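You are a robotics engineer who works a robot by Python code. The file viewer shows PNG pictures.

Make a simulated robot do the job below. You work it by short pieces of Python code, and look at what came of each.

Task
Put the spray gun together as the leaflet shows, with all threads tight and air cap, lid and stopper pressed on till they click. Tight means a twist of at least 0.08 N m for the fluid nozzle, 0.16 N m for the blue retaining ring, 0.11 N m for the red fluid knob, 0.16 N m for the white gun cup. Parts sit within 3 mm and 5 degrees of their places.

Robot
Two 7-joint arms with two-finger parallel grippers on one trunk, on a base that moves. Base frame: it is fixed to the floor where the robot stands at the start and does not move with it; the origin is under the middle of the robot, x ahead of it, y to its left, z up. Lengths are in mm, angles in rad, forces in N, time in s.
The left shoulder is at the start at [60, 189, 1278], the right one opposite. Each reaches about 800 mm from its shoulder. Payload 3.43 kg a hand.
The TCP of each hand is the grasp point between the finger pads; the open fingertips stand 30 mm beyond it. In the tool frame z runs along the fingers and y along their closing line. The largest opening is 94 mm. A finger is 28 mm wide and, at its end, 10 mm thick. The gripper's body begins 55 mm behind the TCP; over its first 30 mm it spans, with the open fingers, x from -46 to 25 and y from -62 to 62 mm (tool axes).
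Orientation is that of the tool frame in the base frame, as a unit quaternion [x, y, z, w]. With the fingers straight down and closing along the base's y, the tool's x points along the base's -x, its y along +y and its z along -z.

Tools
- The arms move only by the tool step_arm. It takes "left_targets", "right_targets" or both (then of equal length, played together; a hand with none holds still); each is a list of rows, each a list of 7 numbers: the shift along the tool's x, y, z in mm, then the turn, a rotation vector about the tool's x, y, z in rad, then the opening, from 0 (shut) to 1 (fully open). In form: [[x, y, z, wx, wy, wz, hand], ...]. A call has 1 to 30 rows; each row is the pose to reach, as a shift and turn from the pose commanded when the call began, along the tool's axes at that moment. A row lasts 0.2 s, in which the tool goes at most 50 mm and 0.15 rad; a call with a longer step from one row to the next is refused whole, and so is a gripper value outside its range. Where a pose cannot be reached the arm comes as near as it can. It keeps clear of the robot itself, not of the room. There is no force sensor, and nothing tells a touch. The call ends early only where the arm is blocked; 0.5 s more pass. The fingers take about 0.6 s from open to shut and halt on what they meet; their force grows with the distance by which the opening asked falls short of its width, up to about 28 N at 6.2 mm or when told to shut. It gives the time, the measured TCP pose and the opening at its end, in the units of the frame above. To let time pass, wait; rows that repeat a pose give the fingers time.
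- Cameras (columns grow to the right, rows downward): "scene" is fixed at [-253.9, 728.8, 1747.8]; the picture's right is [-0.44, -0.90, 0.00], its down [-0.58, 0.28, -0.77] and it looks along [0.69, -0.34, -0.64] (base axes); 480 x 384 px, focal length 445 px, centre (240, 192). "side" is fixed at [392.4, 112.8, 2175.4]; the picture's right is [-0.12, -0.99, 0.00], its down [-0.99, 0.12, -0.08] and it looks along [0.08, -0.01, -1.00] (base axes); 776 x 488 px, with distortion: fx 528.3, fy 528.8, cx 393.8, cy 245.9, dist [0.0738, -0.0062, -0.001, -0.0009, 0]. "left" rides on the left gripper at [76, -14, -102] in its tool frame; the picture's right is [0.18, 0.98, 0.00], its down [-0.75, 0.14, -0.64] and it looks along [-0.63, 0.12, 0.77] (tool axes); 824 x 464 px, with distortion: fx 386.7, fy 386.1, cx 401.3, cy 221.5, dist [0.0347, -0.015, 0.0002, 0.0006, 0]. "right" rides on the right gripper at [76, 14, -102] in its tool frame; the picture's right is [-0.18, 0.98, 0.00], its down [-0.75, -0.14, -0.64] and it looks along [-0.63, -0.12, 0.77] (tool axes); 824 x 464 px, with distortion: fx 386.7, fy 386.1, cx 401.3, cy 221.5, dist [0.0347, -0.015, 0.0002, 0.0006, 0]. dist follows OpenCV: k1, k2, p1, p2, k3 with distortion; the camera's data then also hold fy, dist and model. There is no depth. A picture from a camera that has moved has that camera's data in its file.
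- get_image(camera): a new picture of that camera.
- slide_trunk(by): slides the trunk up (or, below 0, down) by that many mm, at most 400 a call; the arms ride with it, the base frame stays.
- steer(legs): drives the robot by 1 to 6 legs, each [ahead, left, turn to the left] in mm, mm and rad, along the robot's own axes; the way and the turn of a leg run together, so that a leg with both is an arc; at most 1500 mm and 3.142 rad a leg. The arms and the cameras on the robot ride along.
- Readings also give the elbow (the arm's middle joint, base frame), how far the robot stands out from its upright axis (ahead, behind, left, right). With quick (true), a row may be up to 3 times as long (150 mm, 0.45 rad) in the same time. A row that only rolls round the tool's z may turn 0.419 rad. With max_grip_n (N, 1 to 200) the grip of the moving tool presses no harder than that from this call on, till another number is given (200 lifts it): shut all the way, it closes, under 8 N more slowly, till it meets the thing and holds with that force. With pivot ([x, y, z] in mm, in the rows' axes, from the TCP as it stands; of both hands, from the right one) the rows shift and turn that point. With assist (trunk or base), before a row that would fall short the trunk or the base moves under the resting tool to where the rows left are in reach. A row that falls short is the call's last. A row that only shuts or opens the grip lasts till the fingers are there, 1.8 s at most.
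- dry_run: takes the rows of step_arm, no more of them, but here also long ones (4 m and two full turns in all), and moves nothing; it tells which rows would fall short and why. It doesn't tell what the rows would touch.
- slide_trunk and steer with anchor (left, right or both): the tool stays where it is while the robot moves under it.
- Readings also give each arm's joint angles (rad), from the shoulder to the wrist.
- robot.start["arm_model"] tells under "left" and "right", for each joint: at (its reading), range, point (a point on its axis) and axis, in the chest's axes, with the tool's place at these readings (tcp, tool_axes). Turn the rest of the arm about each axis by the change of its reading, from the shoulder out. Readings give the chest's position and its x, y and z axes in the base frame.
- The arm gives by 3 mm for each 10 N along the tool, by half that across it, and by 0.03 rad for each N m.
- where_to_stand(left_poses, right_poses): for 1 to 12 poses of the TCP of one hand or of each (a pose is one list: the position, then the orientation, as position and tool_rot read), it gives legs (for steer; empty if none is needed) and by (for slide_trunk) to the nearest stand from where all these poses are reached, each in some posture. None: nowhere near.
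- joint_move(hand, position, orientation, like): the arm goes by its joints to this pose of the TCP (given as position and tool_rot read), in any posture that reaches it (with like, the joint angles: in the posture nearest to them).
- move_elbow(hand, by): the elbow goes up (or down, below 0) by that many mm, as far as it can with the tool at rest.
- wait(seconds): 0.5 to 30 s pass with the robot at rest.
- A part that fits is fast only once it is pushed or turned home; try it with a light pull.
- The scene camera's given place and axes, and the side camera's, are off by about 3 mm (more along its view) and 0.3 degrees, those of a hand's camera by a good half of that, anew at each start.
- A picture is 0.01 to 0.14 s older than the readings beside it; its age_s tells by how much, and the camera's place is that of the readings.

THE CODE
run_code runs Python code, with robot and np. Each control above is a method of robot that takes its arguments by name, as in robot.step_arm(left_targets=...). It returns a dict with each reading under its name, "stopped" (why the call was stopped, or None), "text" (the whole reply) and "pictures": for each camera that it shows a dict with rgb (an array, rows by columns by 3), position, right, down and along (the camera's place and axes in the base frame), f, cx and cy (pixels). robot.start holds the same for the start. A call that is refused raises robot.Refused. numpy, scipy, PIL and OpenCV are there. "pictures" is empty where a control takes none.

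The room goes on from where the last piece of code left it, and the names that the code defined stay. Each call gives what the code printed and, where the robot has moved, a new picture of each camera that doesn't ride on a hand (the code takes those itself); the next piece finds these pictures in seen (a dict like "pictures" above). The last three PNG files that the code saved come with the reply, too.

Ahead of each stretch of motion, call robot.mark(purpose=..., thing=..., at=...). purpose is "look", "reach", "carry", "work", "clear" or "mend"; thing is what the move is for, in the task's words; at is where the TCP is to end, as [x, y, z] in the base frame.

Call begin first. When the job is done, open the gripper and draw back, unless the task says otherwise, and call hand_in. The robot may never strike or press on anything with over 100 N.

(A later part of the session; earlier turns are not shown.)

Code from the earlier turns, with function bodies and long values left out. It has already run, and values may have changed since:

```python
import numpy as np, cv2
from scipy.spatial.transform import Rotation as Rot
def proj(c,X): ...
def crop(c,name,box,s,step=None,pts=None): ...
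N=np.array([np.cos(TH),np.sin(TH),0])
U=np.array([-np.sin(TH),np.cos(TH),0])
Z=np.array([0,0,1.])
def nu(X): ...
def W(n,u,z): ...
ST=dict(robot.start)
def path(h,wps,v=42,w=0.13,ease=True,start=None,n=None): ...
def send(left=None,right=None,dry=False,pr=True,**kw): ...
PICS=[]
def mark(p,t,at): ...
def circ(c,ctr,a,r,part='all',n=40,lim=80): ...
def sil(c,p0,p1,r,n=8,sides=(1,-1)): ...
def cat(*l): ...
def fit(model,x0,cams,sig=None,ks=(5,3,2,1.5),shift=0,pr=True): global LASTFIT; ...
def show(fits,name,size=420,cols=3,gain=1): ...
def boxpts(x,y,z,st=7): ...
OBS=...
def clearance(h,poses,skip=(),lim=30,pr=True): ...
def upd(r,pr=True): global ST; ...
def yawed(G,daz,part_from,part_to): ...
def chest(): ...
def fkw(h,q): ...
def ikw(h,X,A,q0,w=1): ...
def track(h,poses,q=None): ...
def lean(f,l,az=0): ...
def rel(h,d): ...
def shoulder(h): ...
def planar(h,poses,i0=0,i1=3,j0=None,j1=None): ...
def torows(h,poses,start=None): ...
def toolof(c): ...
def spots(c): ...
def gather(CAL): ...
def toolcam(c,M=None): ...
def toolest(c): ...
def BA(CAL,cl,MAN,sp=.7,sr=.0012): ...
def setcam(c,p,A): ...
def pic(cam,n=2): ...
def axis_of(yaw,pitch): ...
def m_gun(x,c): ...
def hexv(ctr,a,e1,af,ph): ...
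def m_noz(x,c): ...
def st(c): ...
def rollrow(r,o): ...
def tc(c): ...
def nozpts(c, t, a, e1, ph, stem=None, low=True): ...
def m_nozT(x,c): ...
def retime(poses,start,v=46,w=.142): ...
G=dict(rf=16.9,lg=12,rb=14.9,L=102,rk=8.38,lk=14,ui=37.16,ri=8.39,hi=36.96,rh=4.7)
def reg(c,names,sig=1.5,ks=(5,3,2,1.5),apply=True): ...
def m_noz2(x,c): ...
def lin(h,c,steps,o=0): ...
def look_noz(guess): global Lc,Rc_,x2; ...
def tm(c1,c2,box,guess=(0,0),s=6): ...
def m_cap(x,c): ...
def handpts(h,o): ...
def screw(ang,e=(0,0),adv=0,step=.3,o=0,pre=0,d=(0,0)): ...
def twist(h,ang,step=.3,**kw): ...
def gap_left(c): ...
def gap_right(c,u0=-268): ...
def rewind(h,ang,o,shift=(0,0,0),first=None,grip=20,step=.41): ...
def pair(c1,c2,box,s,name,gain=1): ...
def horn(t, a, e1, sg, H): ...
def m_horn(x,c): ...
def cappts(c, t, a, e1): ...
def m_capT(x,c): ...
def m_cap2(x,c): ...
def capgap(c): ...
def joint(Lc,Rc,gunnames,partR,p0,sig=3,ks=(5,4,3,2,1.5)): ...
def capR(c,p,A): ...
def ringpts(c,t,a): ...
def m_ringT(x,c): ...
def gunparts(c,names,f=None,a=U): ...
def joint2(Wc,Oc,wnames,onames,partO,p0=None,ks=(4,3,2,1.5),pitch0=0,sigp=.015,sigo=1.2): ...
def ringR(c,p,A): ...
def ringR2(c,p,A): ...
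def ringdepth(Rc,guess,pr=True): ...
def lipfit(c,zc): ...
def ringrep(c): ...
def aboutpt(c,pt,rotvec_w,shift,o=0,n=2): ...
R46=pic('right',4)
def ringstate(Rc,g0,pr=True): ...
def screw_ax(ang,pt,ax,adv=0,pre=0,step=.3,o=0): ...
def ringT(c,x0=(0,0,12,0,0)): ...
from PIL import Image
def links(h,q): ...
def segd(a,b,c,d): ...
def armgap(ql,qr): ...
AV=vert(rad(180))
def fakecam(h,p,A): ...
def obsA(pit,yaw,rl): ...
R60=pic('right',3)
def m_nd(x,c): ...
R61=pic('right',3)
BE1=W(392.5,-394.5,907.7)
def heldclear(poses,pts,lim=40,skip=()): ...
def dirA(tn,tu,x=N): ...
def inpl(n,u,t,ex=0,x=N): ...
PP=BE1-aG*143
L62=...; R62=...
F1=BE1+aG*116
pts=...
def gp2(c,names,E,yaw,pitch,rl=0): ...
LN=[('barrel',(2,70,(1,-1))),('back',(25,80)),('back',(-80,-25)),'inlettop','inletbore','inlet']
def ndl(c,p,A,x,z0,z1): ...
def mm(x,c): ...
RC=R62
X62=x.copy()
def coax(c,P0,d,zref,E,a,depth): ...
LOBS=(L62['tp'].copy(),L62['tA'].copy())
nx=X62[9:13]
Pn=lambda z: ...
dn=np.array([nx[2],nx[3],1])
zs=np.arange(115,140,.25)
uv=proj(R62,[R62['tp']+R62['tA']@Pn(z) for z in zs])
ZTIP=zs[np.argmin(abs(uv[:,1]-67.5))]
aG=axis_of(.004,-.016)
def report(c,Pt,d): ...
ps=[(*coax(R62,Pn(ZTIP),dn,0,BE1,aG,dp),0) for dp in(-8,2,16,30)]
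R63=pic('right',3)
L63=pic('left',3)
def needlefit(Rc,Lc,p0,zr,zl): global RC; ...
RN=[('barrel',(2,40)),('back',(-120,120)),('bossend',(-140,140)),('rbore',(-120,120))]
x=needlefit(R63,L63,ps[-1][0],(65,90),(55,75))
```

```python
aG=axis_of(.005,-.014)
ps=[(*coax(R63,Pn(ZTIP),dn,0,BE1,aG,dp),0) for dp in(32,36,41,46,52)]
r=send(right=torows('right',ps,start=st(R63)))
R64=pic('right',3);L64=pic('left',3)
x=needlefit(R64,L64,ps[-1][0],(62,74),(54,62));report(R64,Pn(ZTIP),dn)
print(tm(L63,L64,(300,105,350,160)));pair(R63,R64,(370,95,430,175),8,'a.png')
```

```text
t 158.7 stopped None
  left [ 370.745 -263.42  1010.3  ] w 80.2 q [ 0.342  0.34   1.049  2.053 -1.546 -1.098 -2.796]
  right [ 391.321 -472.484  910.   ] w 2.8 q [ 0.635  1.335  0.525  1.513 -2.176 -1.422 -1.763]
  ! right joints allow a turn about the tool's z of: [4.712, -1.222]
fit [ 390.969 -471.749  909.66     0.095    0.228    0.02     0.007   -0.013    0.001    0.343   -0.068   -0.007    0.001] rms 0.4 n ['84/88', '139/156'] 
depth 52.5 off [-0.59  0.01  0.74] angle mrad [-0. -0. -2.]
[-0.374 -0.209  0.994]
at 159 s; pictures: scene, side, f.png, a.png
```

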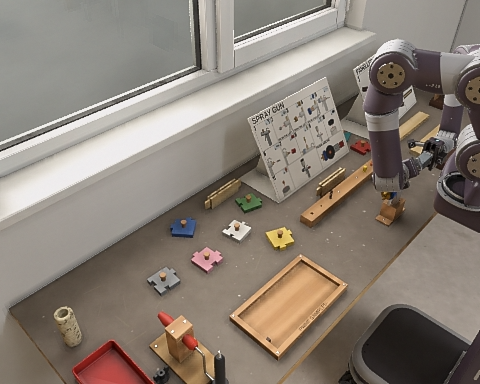

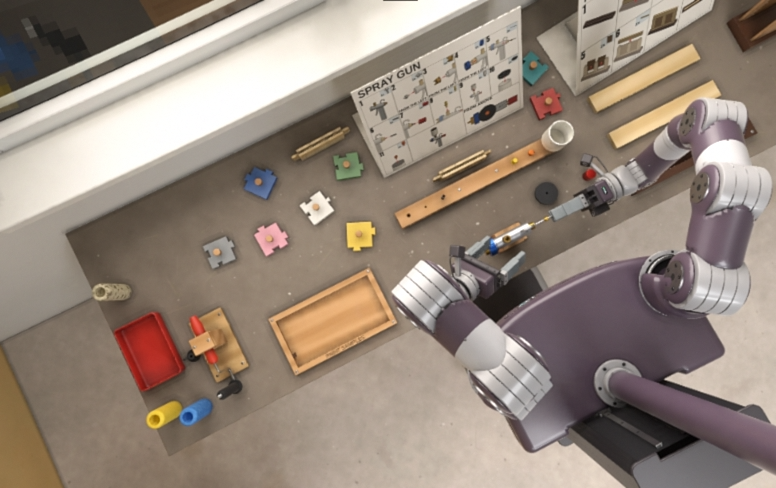

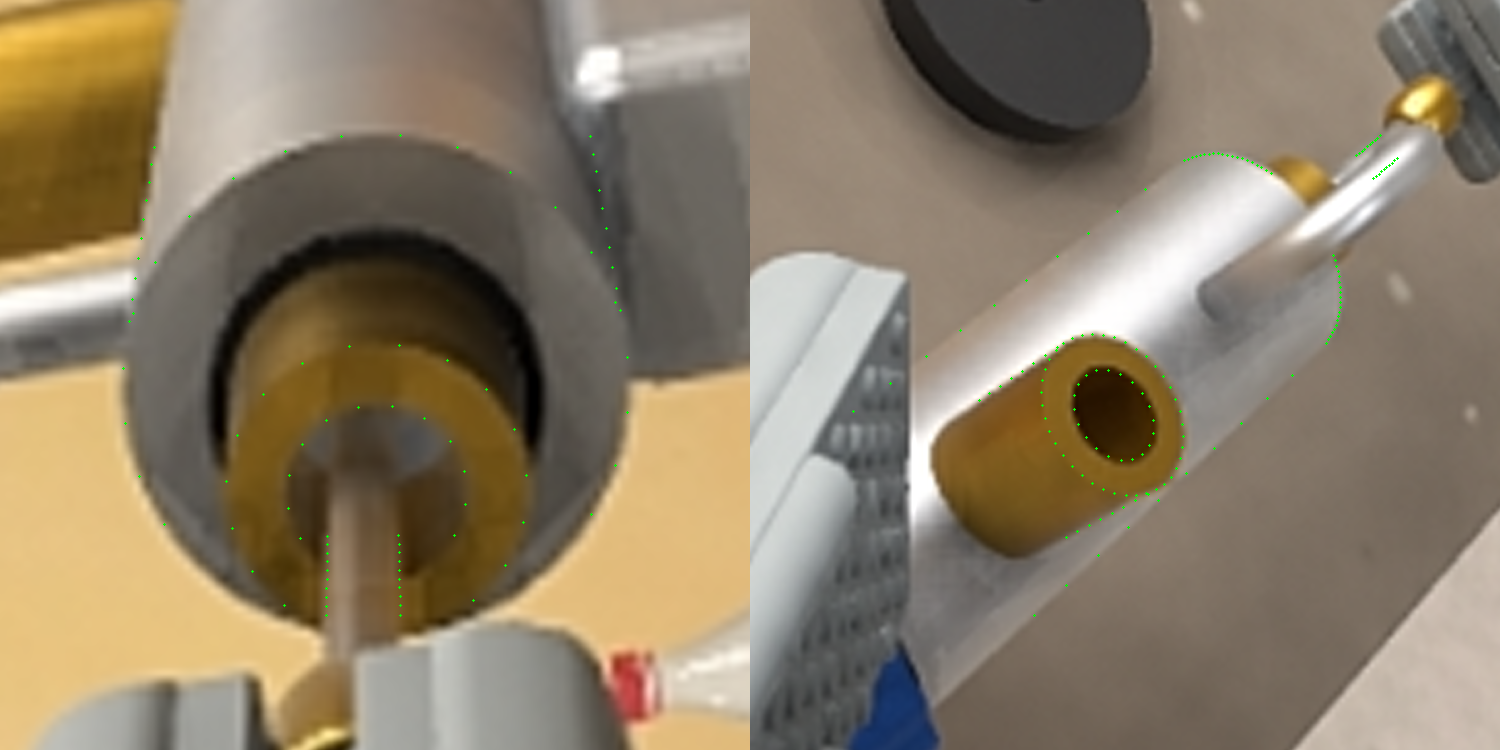

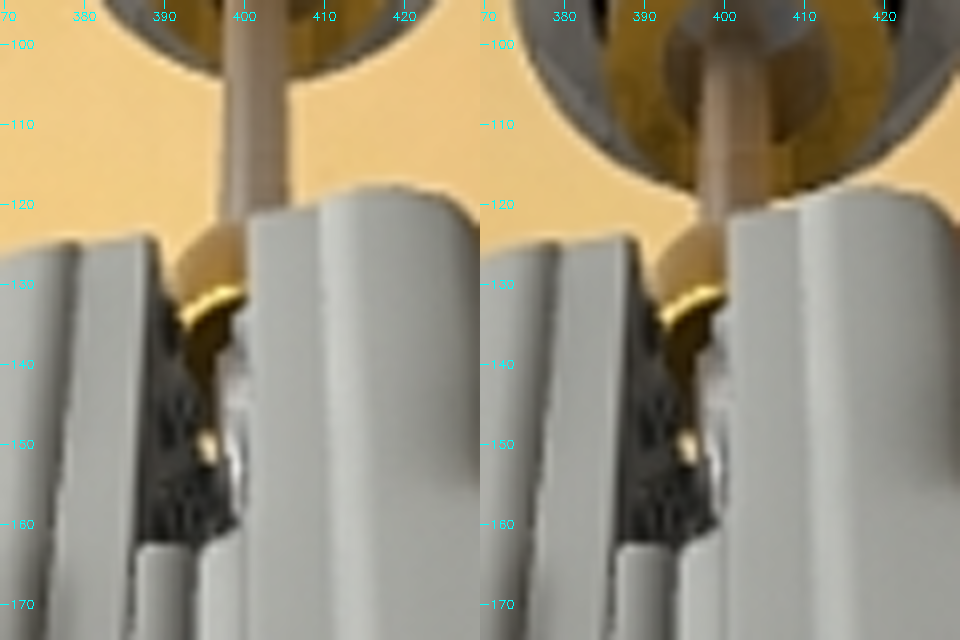

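```python
ps=[(*coax(R64,Pn(ZTIP),dn,0,BE1,aG,dp),0) for dp in(56,63,71,79)]
r=send(right=torows('right',ps,start=st(R64)))
R65=pic('right',3);L65=pic('left',3)
RN=[('barrel',(2,40)),('back',(-95,95)),('bossend',(-70,70))]
x=needlefit(R65,L65,ps[-1][0],None,None);report(R65,Pn(ZTIP),dn);report(R65,Pn(48),dn)
print(tm(L64,L65,(300,105,350,160)));pair(R64,R65,(360,85,440,175),8,'a.png')
```

```text
t 159.9 stopped None
  left [ 370.473 -263.    1011.8  ] w 80.2 q [ 0.342  0.34   1.049  2.053 -1.546 -1.098 -2.796]
  right [ 392.337 -445.686  908.4  ] w 2.8 q [ 0.548  1.332  0.553  1.532 -2.086 -1.417 -1.812]
  ! right joints allow a turn about the tool's z of: [4.887, -1.222]
fit [ 391.571 -445.607  907.935   -0.172    0.076   -0.159    0.004   -0.014   -0.       0.312   -0.038   -0.008    0.001] rms 0.41 n ['52/56', '130/136'] 
depth 78.6 off [ 0.19 -0.01 -0.55] angle mrad [ 2. -0. -1.]
depth -3.1 off [ 0.03 -0.01 -0.46] angle mrad [ 2. -0. -1.]
[-0.08   0.018  0.998]
at 160 s; pictures: scene, side, f.png, a.png
```

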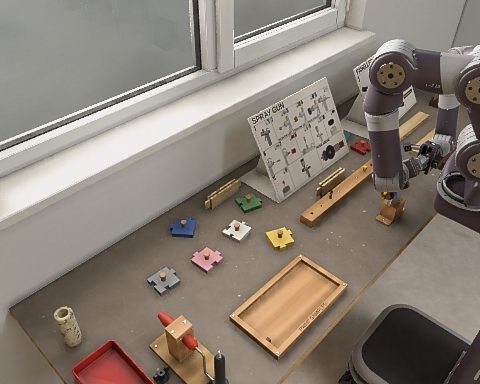

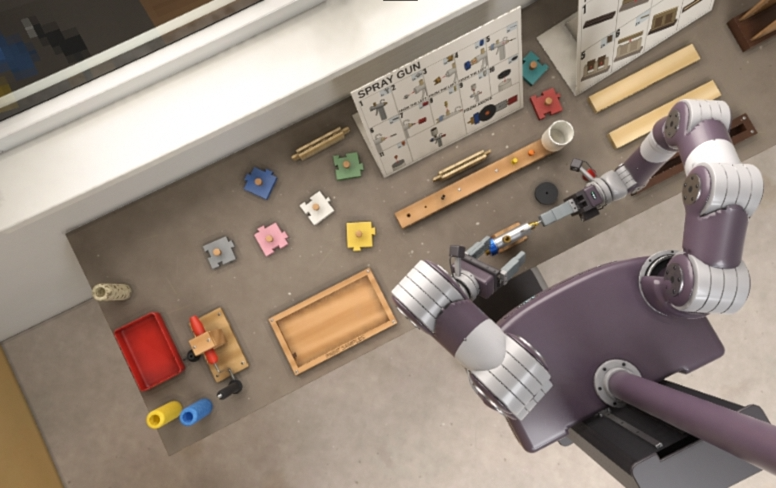

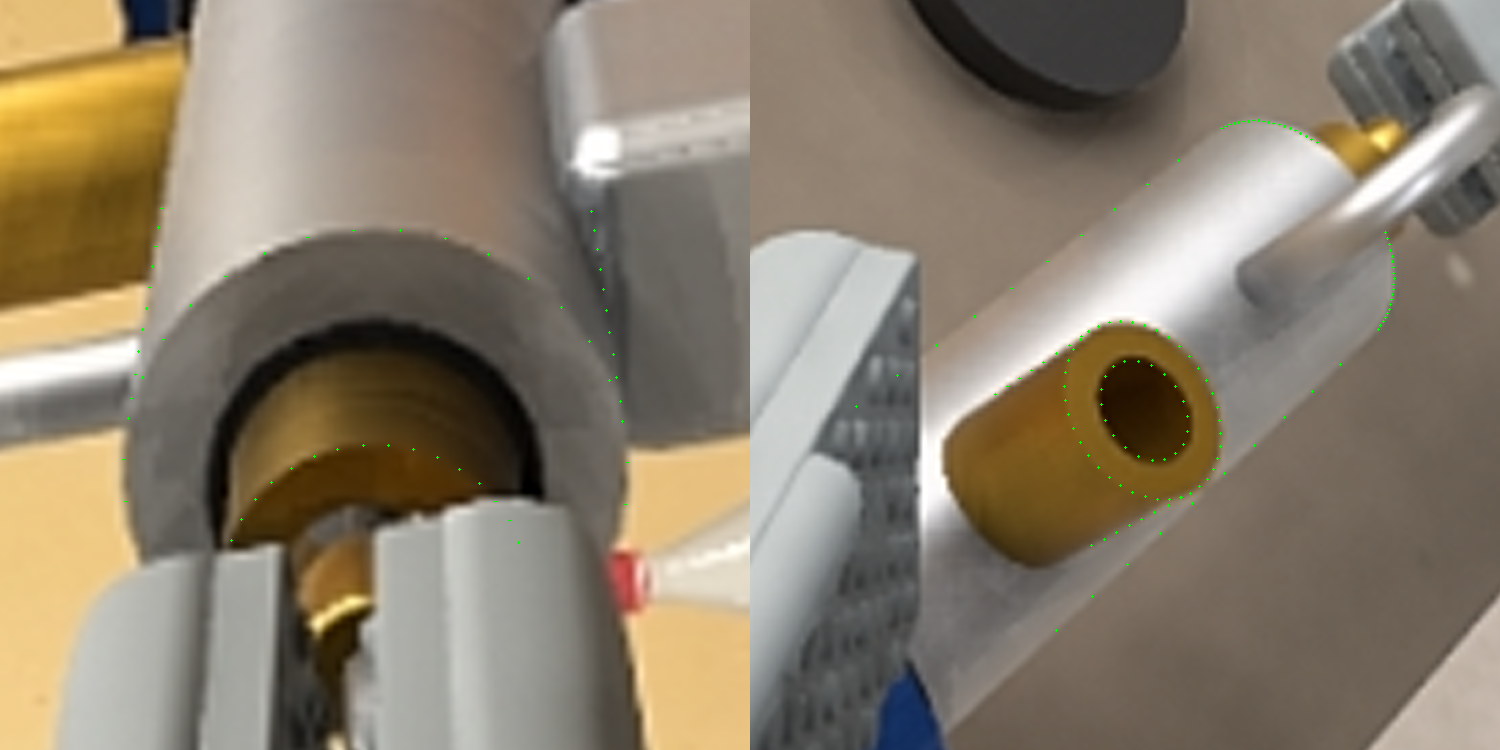

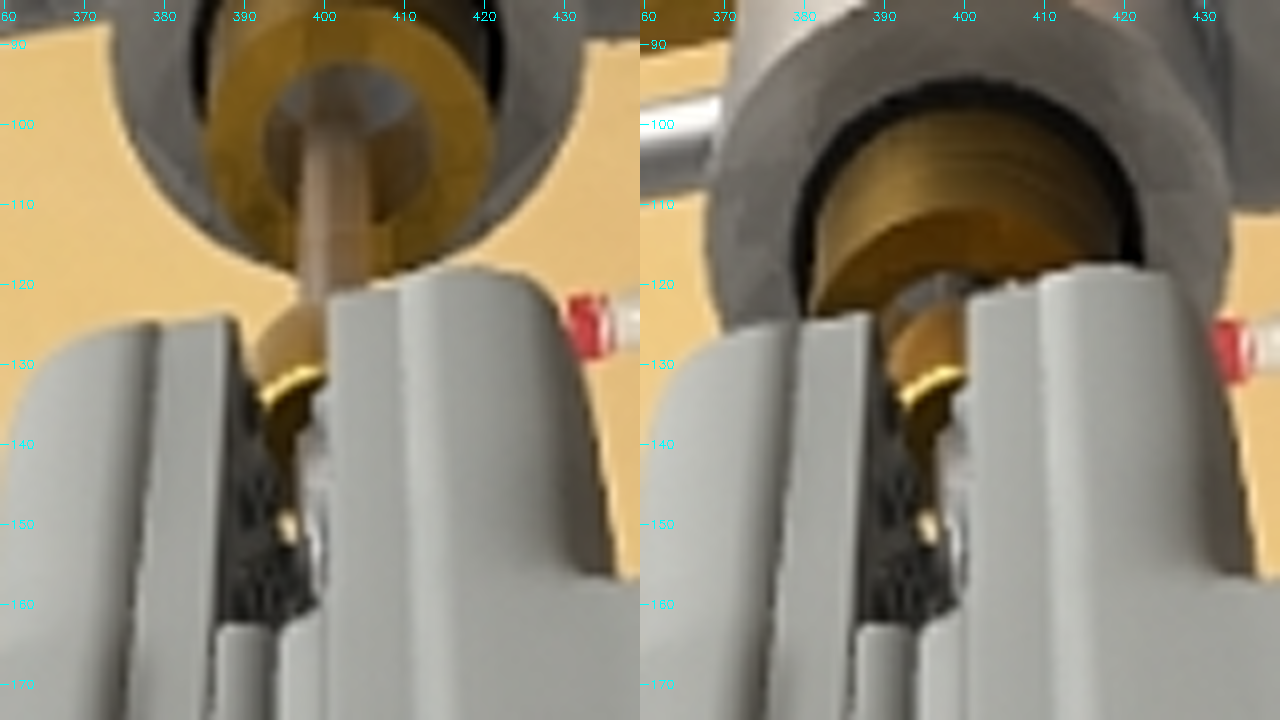

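```python
ps=[(*coax(R65,Pn(ZTIP),dn,0,BE1-Z*.2,aG,dp),0) for dp in(81,84,89,94,97.3)]
r=send(right=torows('right',ps,start=st(R65)))
R66=pic('right',3);L66=pic('left',3)
RN=[('barrel',(6,45)),('back',(-45,45))]
x=needlefit(R66,L66,ps[-1][0],None,None);report(R66,Pn(ZTIP),dn);report(R66,Pn(30),dn)
print(tm(L65,L66,(300,105,350,160)));pair(R65,R66,(360,85,440,175),8,'a.png')
```

```text
t 161.2 stopped None
  left [ 370.404 -263.188 1011.9  ] w 80.2 q [ 0.342  0.34   1.049  2.053 -1.546 -1.098 -2.796]
  right [ 392.764 -427.729  908.5  ] w 2.8 q [ 0.483  1.332  0.572  1.541 -2.019 -1.422 -1.845]
  ! right joints allow a turn about the tool's z of: [4.887, -1.222]
fit [ 391.905 -427.999  907.027   -0.157    0.073   -0.109    0.005   -0.014    0.       0.312   -0.038   -0.008    0.001] rms 0.4 n ['36/40', '131/136'] 
depth 96.3 off [ 0.2  -0.02 -1.01] angle mrad [0. 0. 0.]
depth -3.5 off [ 0.19 -0.02 -1.05] angle mrad [0. 0. 0.]
[-0.149 -0.03   0.998]
at 161 s; pictures: scene, side, f.png, a.png
```

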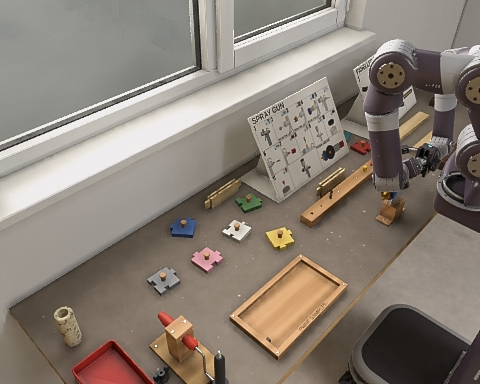

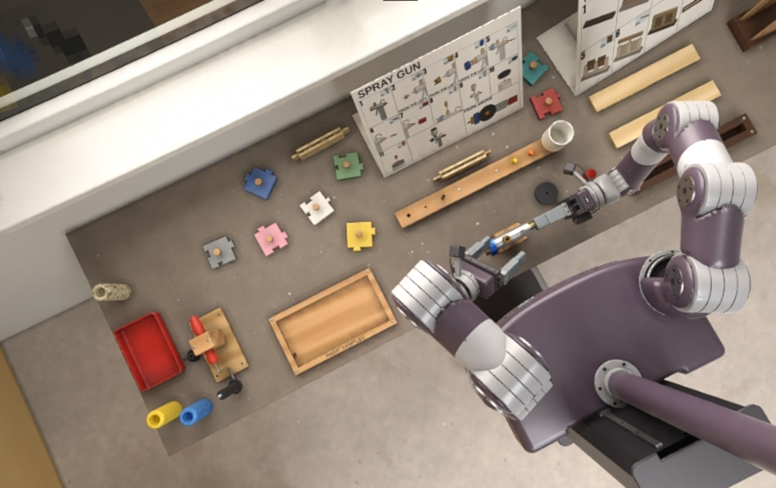

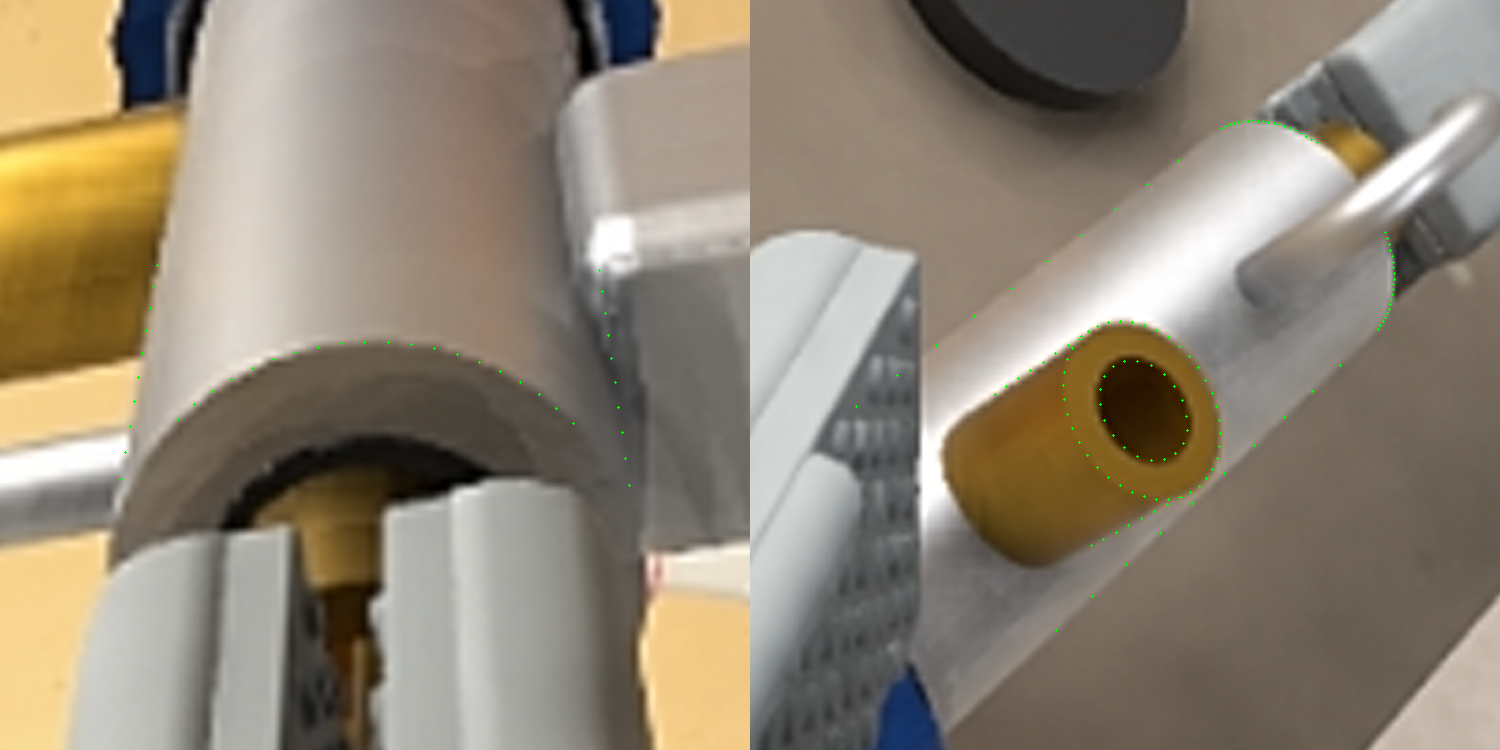

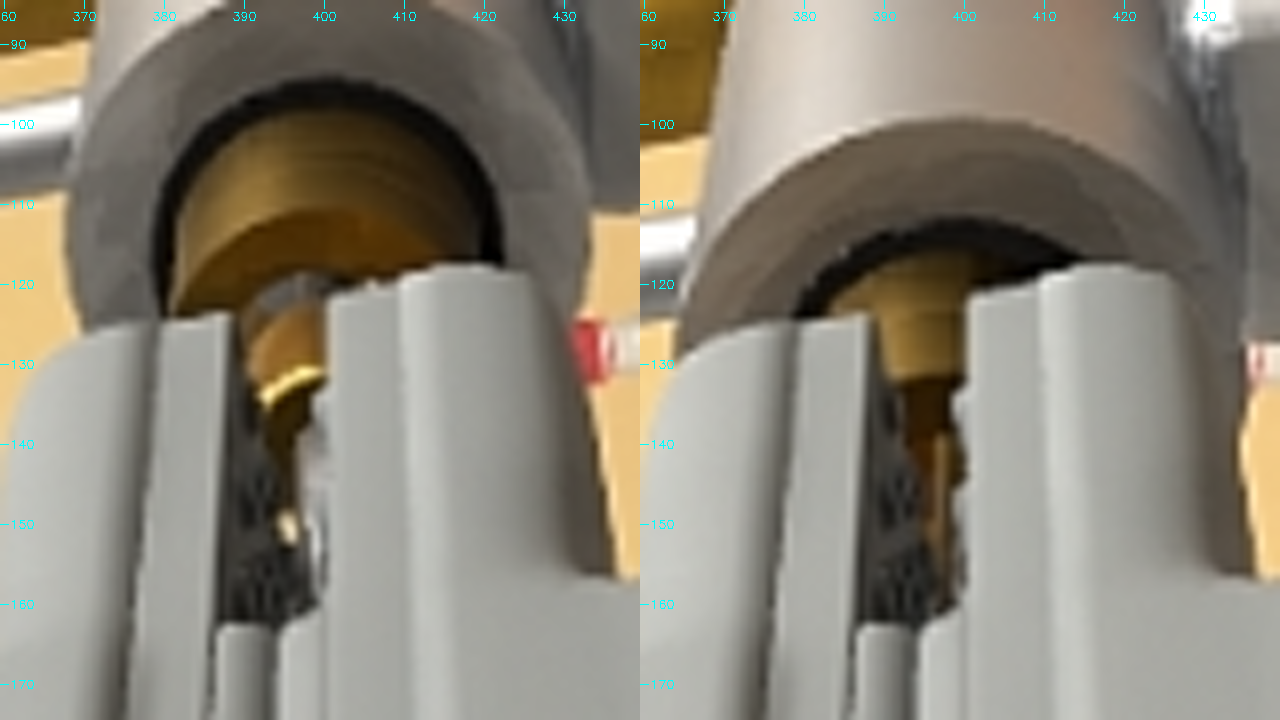

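```python
A=R66['tA'];mark('work','needle',BE1-aG*31-Z*3.5)
rows=lin('right',R66,[Z*.8,Z*.8-aG*13,Z*.5-aG*25],o=.12)+lin('right',R66,[-Z*2.5-aG*26],o=0)+lin('right',R66,[-Z*2.5-aG*d for d in(22,15,8,2,-1.5)],o=0)
r=send(right=rows)
R67=pic('right',3);L67=pic('left',3)
x=needlefit(R67,L67,R66['tp']-Z*2.5+aG*1.5,None,None);report(R67,np.array([0,0,30.]),dn)
print(tm(L66,L67,(300,105,350,160)));pair(R66,R67,(360,85,440,175),8,'a.png')
```

```text
t 163.5 stopped None
  left [ 369.66  -267.816 1010.2  ] w 80.2 q [ 0.344  0.332  1.042  2.061 -1.553 -1.098 -2.791]
  right [ 393.266 -435.053  905.7  ] w 0.0 q [ 0.499  1.356  0.517  1.574 -2.035 -1.419 -1.845]
  ! right joints allow a turn about the tool's z of: [4.887, -1.222]
fit [ 391.662 -425.995  904.509   -0.391   -1.841    0.698    0.004   -0.024   -0.003    0.312   -0.038   -0.008    0.001] rms 0.47 n ['30/40', '133/136'] 
depth -1.5 off [-0.53 -0.04 -3.4 ] angle mrad [-3.  0.  7.]
[-4.401  2.938  0.99 ]
at 164 s; pictures: scene, side, f.png, a.png
```

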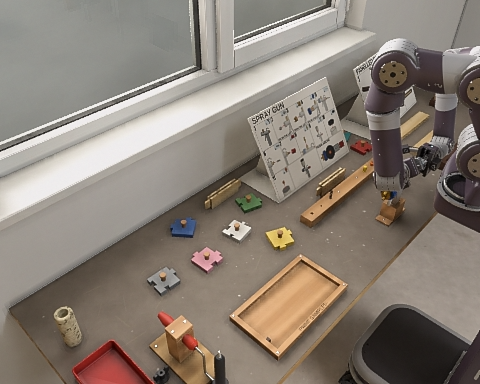

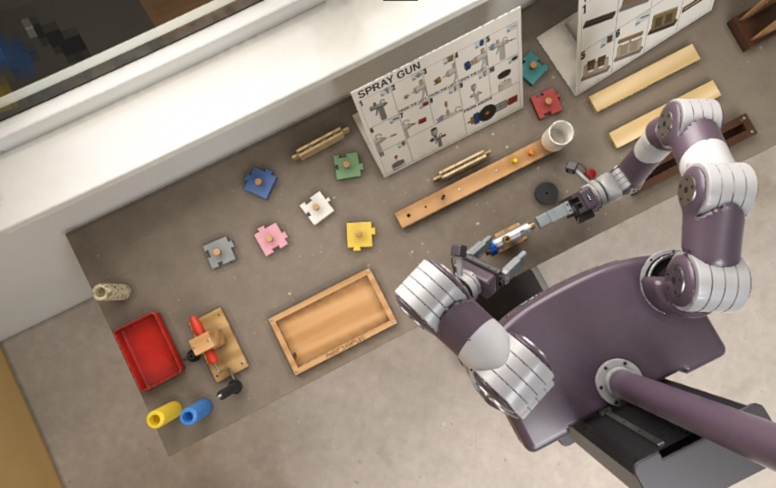

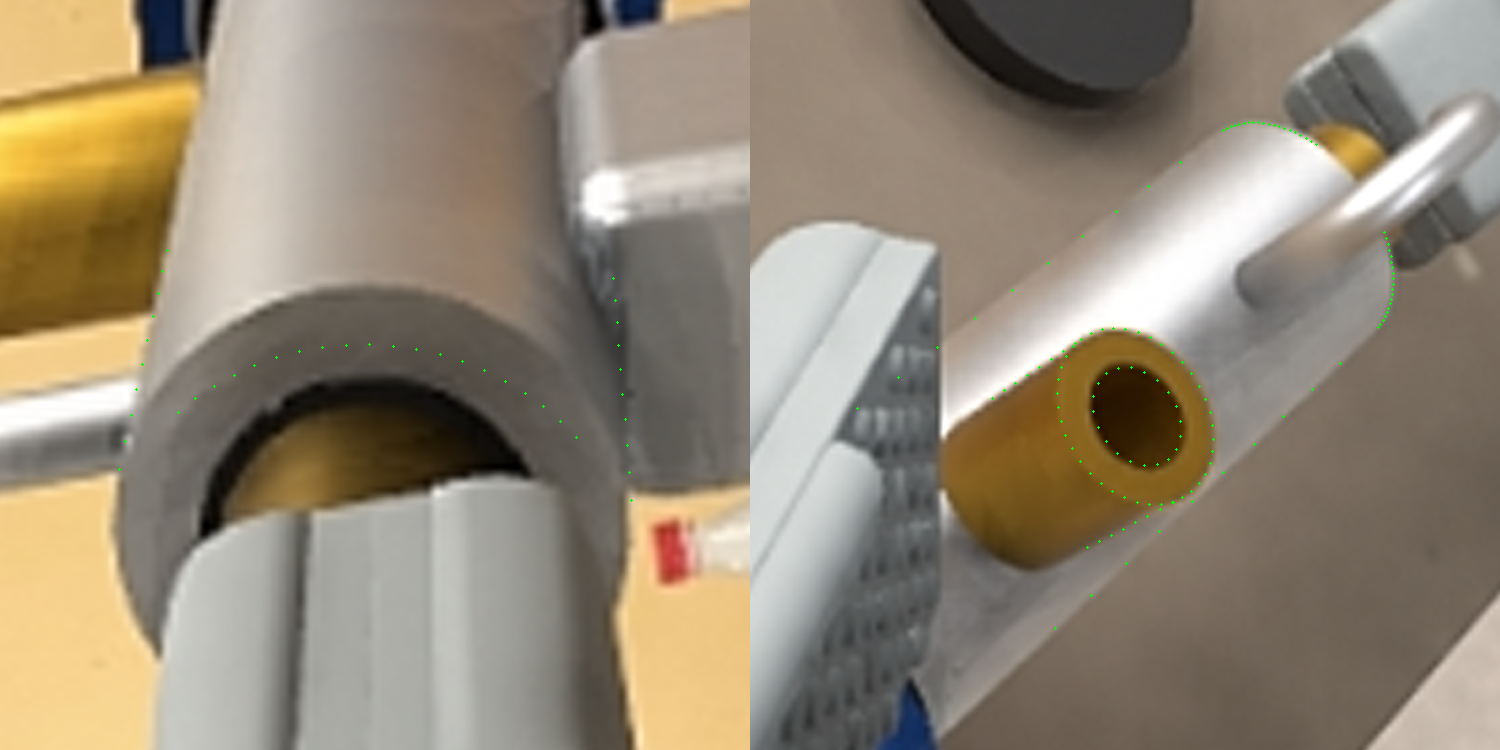

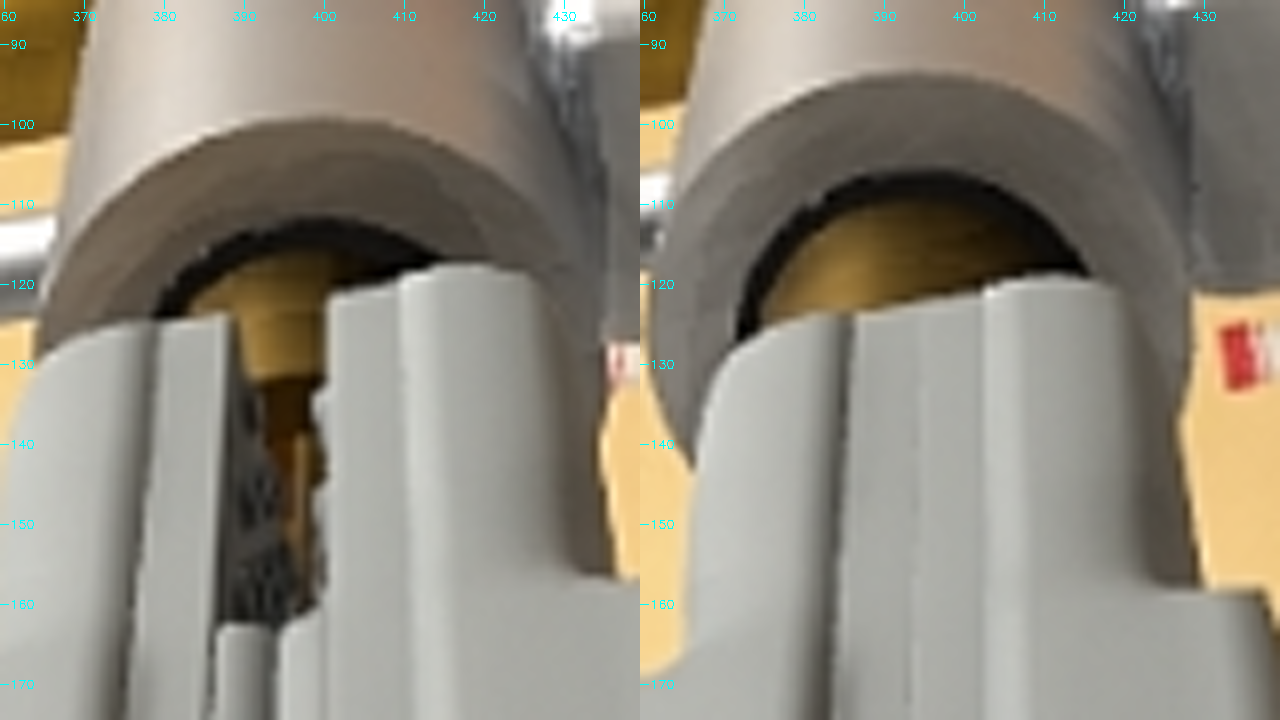

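```python
a=axis_of(.005,-.014)
pts=np.vstack([proj(R62,circ(R62,BE1+a*d,a,r_,'far',n=14,lim=50)[0]) for d,r_ in((14,5),(25,5),(25,2.6))])
im=crop(np.clip(R62['rgb']*1.7,0,255).astype(np.uint8),None,(385,38,420,70),24,pts=pts)
c=PICS[1];i2=crop(c['rgb'],None,(298,228,352,264),14);c=PICS[12];i3=crop(c['rgb'],None,(262,45,332,100),11)
H=max(i.shape[0] for i in(im,i2,i3));Image.fromarray(np.hstack([np.pad(i,((0,H-i.shape[0]),(0,0),(0,0))) for i in(im,i2,i3)])).save('a.png')
def m_sp(x,c):
    b=W(x[0],x[1],799.5);a=Z+N*x[2]+U*x[3];a/=np.linalg.norm(a);t=b+a*x[4]
    return cat(circ(c,t-a*.5,a,x[5],'far'),circ(c,b+a*.5,a,x[5],'near'),sil(c,b,t,x[5]))
x=fit(m_sp,[563.3,-248.3,0,0,30,4.4],[R60,R61,R46] if 0 else [R60,R61],sig=[2,2,.01,.01,4,.5],shift=.5,ks=(4,3,2,1.5));show(LASTFIT,'f.png',500)
```

```text
fit [ 563.311 -248.126    0.001   -0.003   29.557    4.272] rms 0.43 n ['54/56', '53/56'] [[-0.0, -0.2, 0.1], [0.0, 0.2, -0.1]]
at 164 s; pictures: f.png
```

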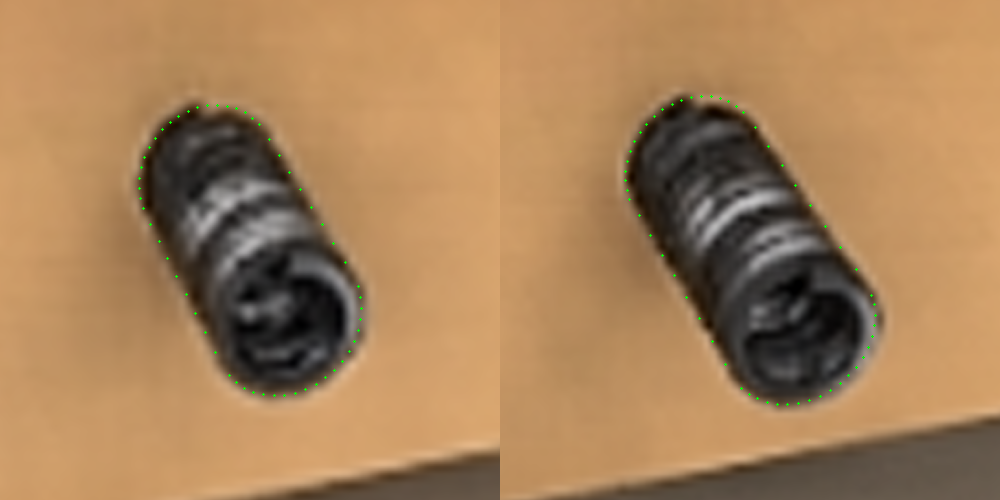

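```python
H=max(i.shape[0] for i in(im,i2,i3));Image.fromarray(np.hstack([np.pad(i,((0,H-i.shape[0]),(0,0),(0,0))) for i in(im,i2,i3)])).resize((1700,int(H*1700/(im.shape[1]+i2.shape[1]+i3.shape[1])))).save('g.png')
```

```text
at 164 s; pictures: g.png
```

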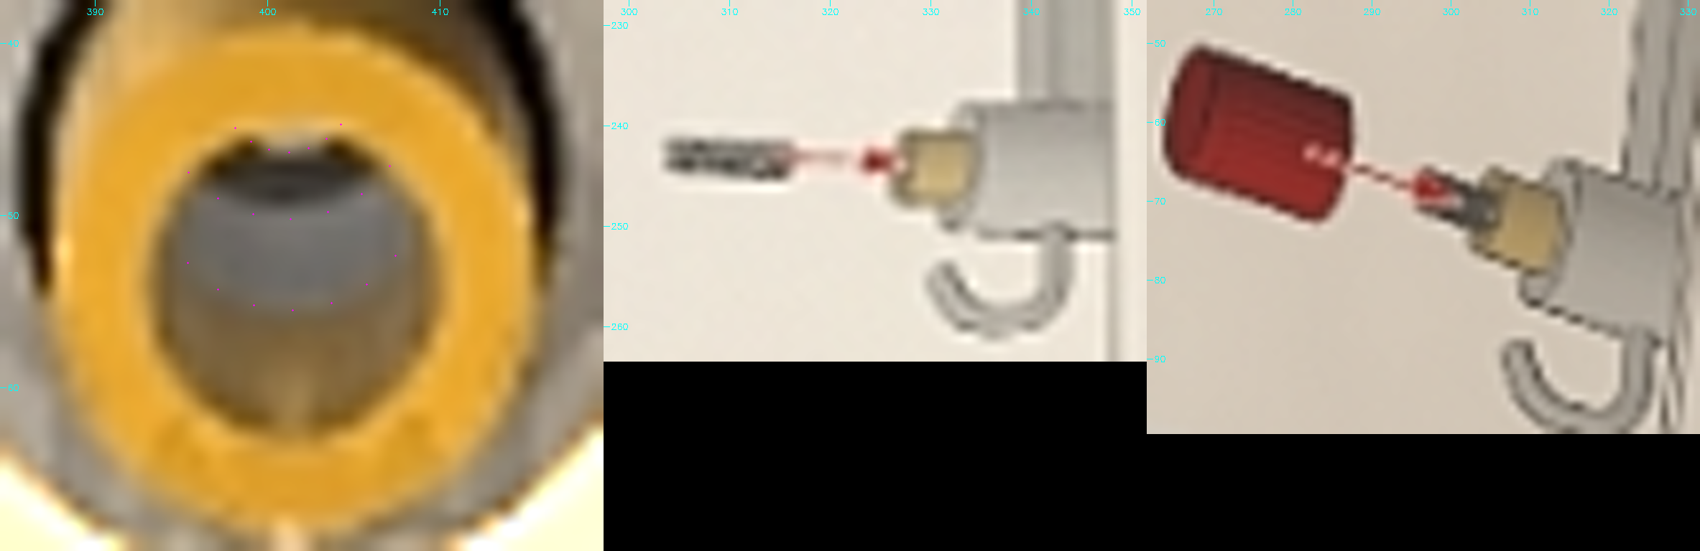

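```python
pc=R66['tp']-Z*2.5+aG*1.5;Ac=R66['tA'];PS=W(563.3,-248.1,876)
OBS['hook']=('b',(389,396),(-398,-353),950);OBS['tail']=('b',(390,395),(-406,-394),910)
wps=[(pc-aG*14,Ac,0,10),(pc-aG*34+Z*3,Ac,0),(W(432,-478,950),dirA(.42,.68),.1),(W(475,-420,965),inpl(475,-420,.52),.2),(W(515,-335,945),inpl(515,-335,.3),.27),(PS+Z*22,AV,.27),(PS,AV,.27)]
ps=path('right',wps,start=(pc,Ac));print(len(ps))
ps=retime(planar('right',ps,10,12,15,17),(pc,Ac))
tr=track('right',ps);print(len(ps));print(tr.round(2));print([armgap(np.array(ST['left_joint angles']),b[:7])[0] for b in tr])
clearance('right',ps,lim=40)
rows=torows('right',ps,start=(pc,Ac));r=send(right=rows,dry=True)
```

```text
20
22
[[ 0.49  1.36  0.52  1.57 -2.02 -1.42 -1.85  0.  ]
 [ 0.54  1.35  0.51  1.57 -2.07 -1.41 -1.82  0.  ]
 [ 0.59  1.29  0.51  1.61 -2.08 -1.36 -1.83  0.  ]
 [ 0.61  1.19  0.54  1.7  -2.   -1.26 -1.89  0.  ]
 [ 0.61  1.08  0.58  1.79 -1.9  -1.18 -1.96  0.  ]
 [ 0.6   0.98  0.62  1.87 -1.77 -1.1  -2.05  0.  ]
 [ 0.59  0.87  0.66  1.95 -1.63 -1.05 -2.15  0.  ]
 [ 0.55  0.77  0.7   2.02 -1.46 -1.01 -2.25  0.  ]
 [ 0.49  0.67  0.74  2.08 -1.28 -0.98 -2.34  0.  ]
 [ 0.37  0.57  0.77  2.13 -1.07 -0.95 -2.42  0.  ]
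 [ 0.23  0.49  0.81  2.17 -0.81 -0.94 -2.5   0.  ]
 [ 0.06  0.42  0.83  2.2  -0.53 -0.93 -2.57  0.  ]
 [-0.12  0.38  0.83  2.22 -0.23 -0.89 -2.63  0.  ]
 [-0.27  0.37  0.79  2.21 -0.   -0.81 -2.71  0.  ]
 [-0.3   0.37  0.74  2.19  0.   -0.71 -2.74  0.  ]
 [-0.35  0.4   0.68  2.14  0.01 -0.57 -2.75  0.  ]
 [-0.41  0.46  0.6   2.04  0.01 -0.37 -2.71  0.  ]
 [-0.48  0.57  0.52  1.89  0.02 -0.15 -2.66  0.  ]
 [-0.53  0.69  0.45  1.7  -0.08  0.09 -2.51  0.  ]
 [-0.58  0.86  0.36  1.49 -0.03  0.33 -2.53  0.  ]
 [-0.6   1.04  0.26  1.29 -0.01  0.53 -2.53  0.  ]
 [-0.61  1.12  0.25  1.22 -0.    0.56 -2.53  0.  ]]
[103, 113, 123, 123, 123, 124, 127, 130, 131, 124, 119, 116, 107, 95, 90, 84, 70, 59, 54, 65, 79, 75]
right 22 clear {('gun', 'fingers'): (3.0, 0), ('hook', 'fingers'): (3.2, 0), ('tail', 'fingers'): (0.1, 0), ('spring', 'fingers'): (12.9, 21), ('leaflet', 'cam'): (35.3, 21)}
22 rows: every row is in reach
at 164 s; pictures: scene, side
```

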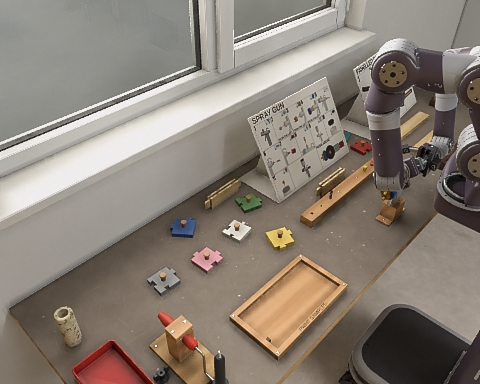

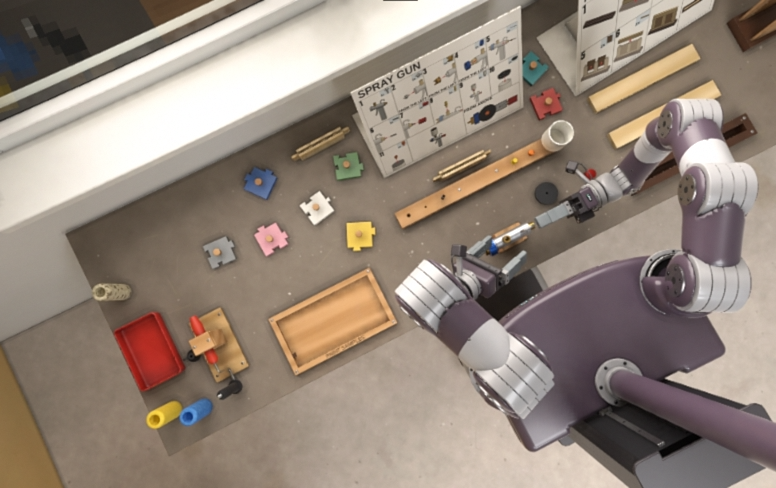

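```python
mark('clear','needle',pc-aG*36+Z*3)
ps=[(pc-aG*6,Ac,0),(pc-aG*18+Z,Ac,0),(pc-aG*38+Z*3,Ac,.1)]
r=send(right=torows('right',ps,start=(pc,Ac)))
R68=pic('right',3);L68=pic('left',3)
RN=[('barrel',(2,40)),('back',(-85,85)),('bossend',(-50,50))]
x=needlefit(R68,L68,ps[-1][0],None,None);report(R68,np.array([0,0,30.]),dn)
print(tm(L66,L68,(300,105,350,160)))
i1=crop(R68['rgb'],None,(360,80,440,170),9,pts=proj(R68,[BE1-aG*d-Z*.5 for d in(0,5,10,15)]));i2=crop(L68['rgb'],None,(335,45,415,135),9,pts=proj(L68,[BE1-aG*d-Z*.5 for d in(0,5,10,15)]))
Image.fromarray(np.hstack([i1,i2])).save('a.png')
```

```text
t 164.8 stopped None
  left [ 370.923 -263.805 1009.8  ] w 80.2 q [ 0.34   0.33   1.042  2.063 -1.55  -1.098 -2.791]
  right [ 392.463 -464.166  909.4  ] w 9.7 q [ 0.607  1.349  0.492  1.553 -2.149 -1.421 -1.782]
  ! right joints allow a turn about the tool's z of: [4.712, -1.222]
fit [ 392.041 -464.549  908.532    0.173    0.191   -0.343    0.005   -0.014   -0.001    0.312   -0.038   -0.008    0.001] rms 0.45 n ['55/56', '127/136'] 
depth -40.1 off [ 0.03 -0.   -0.02] angle mrad [-3.  0.  3.]
[1.033 0.224 0.993]
at 165 s; pictures: scene, side, f.png, a.png
```

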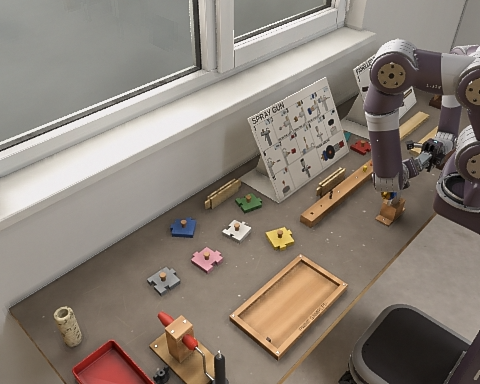

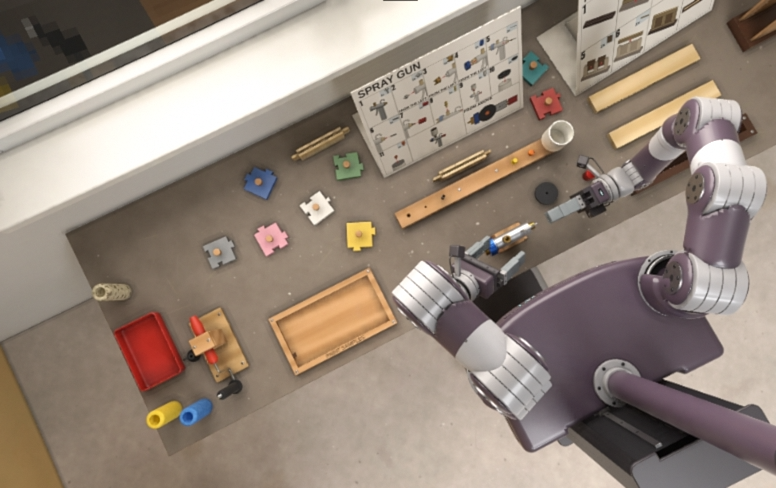

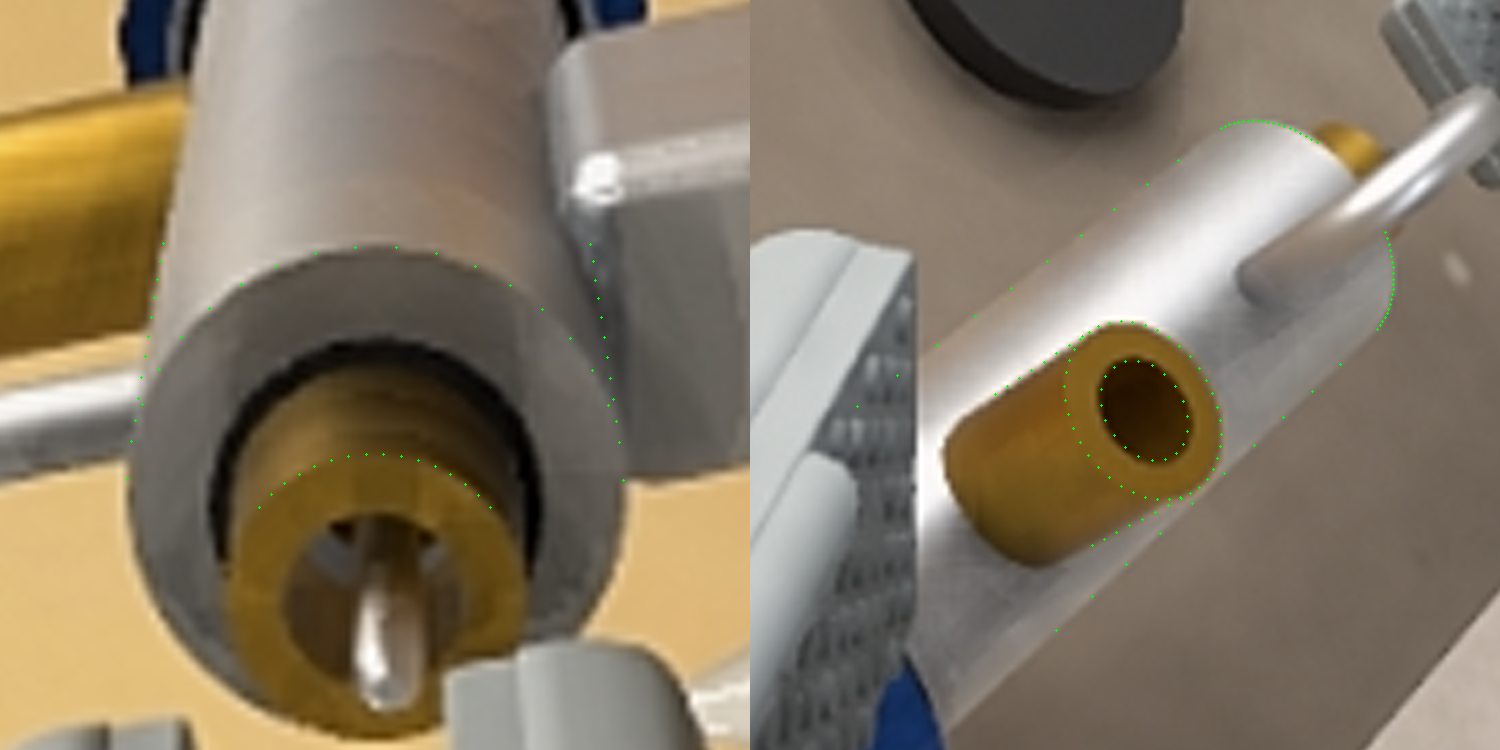

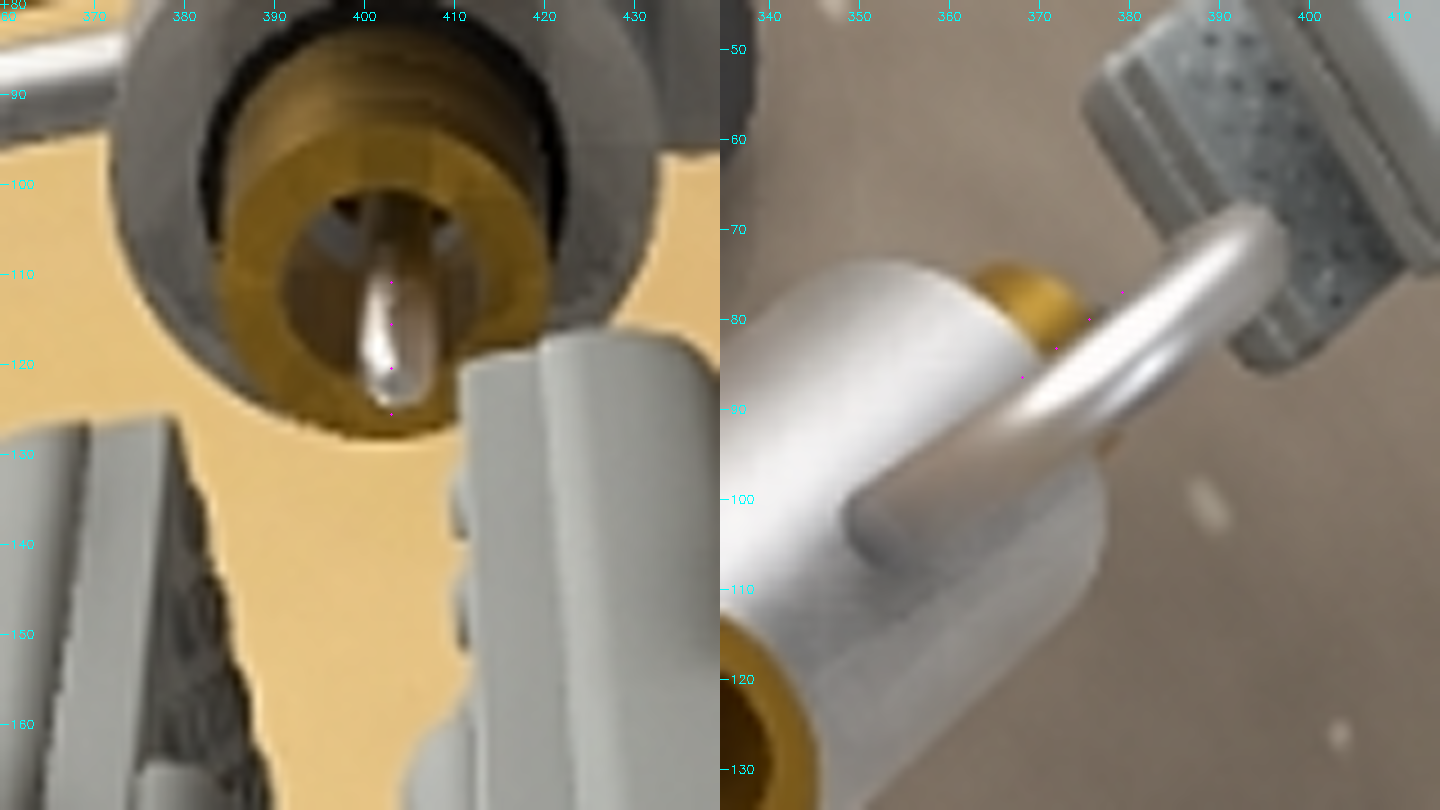

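```python
wps=[(W(432,-482,950),dirA(.42,.68),.15),(W(475,-420,965),inpl(475,-420,.52),.2),(W(515,-335,945),inpl(515,-335,.3),.27),(PS+Z*22,AV,.27),(PS,AV,.27)]
ps=path('right',wps,start=st(R68));m=len(ps)
ps=retime(planar('right',ps,m-11,m-8,m-3,m-1),st(R68))
tr=track('right',ps);print(len(ps));print(tr.round(2)[-9:]);print([armgap(np.array(ST['left_joint angles']),b[:7])[0] for b in tr])
cl=clearance('right',ps,lim=40)
rows=torows('right',ps,start=st(R68));r=send(right=rows,dry=True)
if 'every row' in r['text'] and abs(np.diff(tr[:,4])).max()<.35:
    mark('reach','spring',PS-Z*27);r=send(right=rows)
    R69=pic('right',3);print(nu(R69['tp']))
    x=fit(m_sp,[563.3,-248.1,0,0,29.6,4.27],[R69],sig=[2,2,.003,.003,.5,.1],ks=(4,3,2,1.5));show(LASTFIT,'f.png',500)
    Image.fromarray(R69['rgb']).save('a.png')
```

```text
20
[[-0.25  0.36  0.81  2.21 -0.01 -0.82 -2.72  0.  ]
 [-0.29  0.36  0.76  2.19 -0.   -0.72 -2.75  0.  ]
 [-0.33  0.38  0.7   2.15  0.   -0.59 -2.76  0.  ]
 [-0.4   0.45  0.62  2.04  0.   -0.39 -2.71  0.  ]
 [-0.47  0.55  0.54  1.9   0.   -0.17 -2.65  0.  ]
 [-0.52  0.69  0.45  1.72 -0.    0.07 -2.6   0.  ]
 [-0.57  0.86  0.35  1.52  0.    0.31 -2.57  0.  ]
 [-0.6   1.04  0.26  1.31 -0.    0.51 -2.54  0.  ]
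 [-0.6   1.11  0.24  1.24  0.    0.55 -2.54  0.  ]]
[129, 128, 128, 130, 132, 135, 136, 133, 130, 123, 111, 98, 92, 86, 72, 60, 55, 65, 80, 77]
right 20 clear {('gun', 'fingers'): (36.5, 0), ('hook', 'fingers'): (36.7, 0), ('tail', 'fingers'): (29.8, 0), ('spring', 'fingers'): (12.9, 19), ('leaflet', 'cam'): (35.3, 19)}
20 rows: every row is in reach
t 169.9 stopped None
  left [ 369.322 -262.363 1010.5  ] w 80.2 q [ 0.34   0.342  1.052  2.051 -1.545 -1.098 -2.801]
  right [ 564.441 -246.673  876.2  ] w 26.0 q [-0.607  1.127  0.236  1.227 -0.005  0.553 -2.525]
  ! right joints allow a turn about the tool's z of: [5.411, -0.349]
[ 564.732 -246.504  875.548]
fit [ 563.047 -248.555   -0.      -0.003   29.459    4.306] rms 0.49 n ['56/56']
at 170 s; pictures: scene, side, f.png, a.png
```

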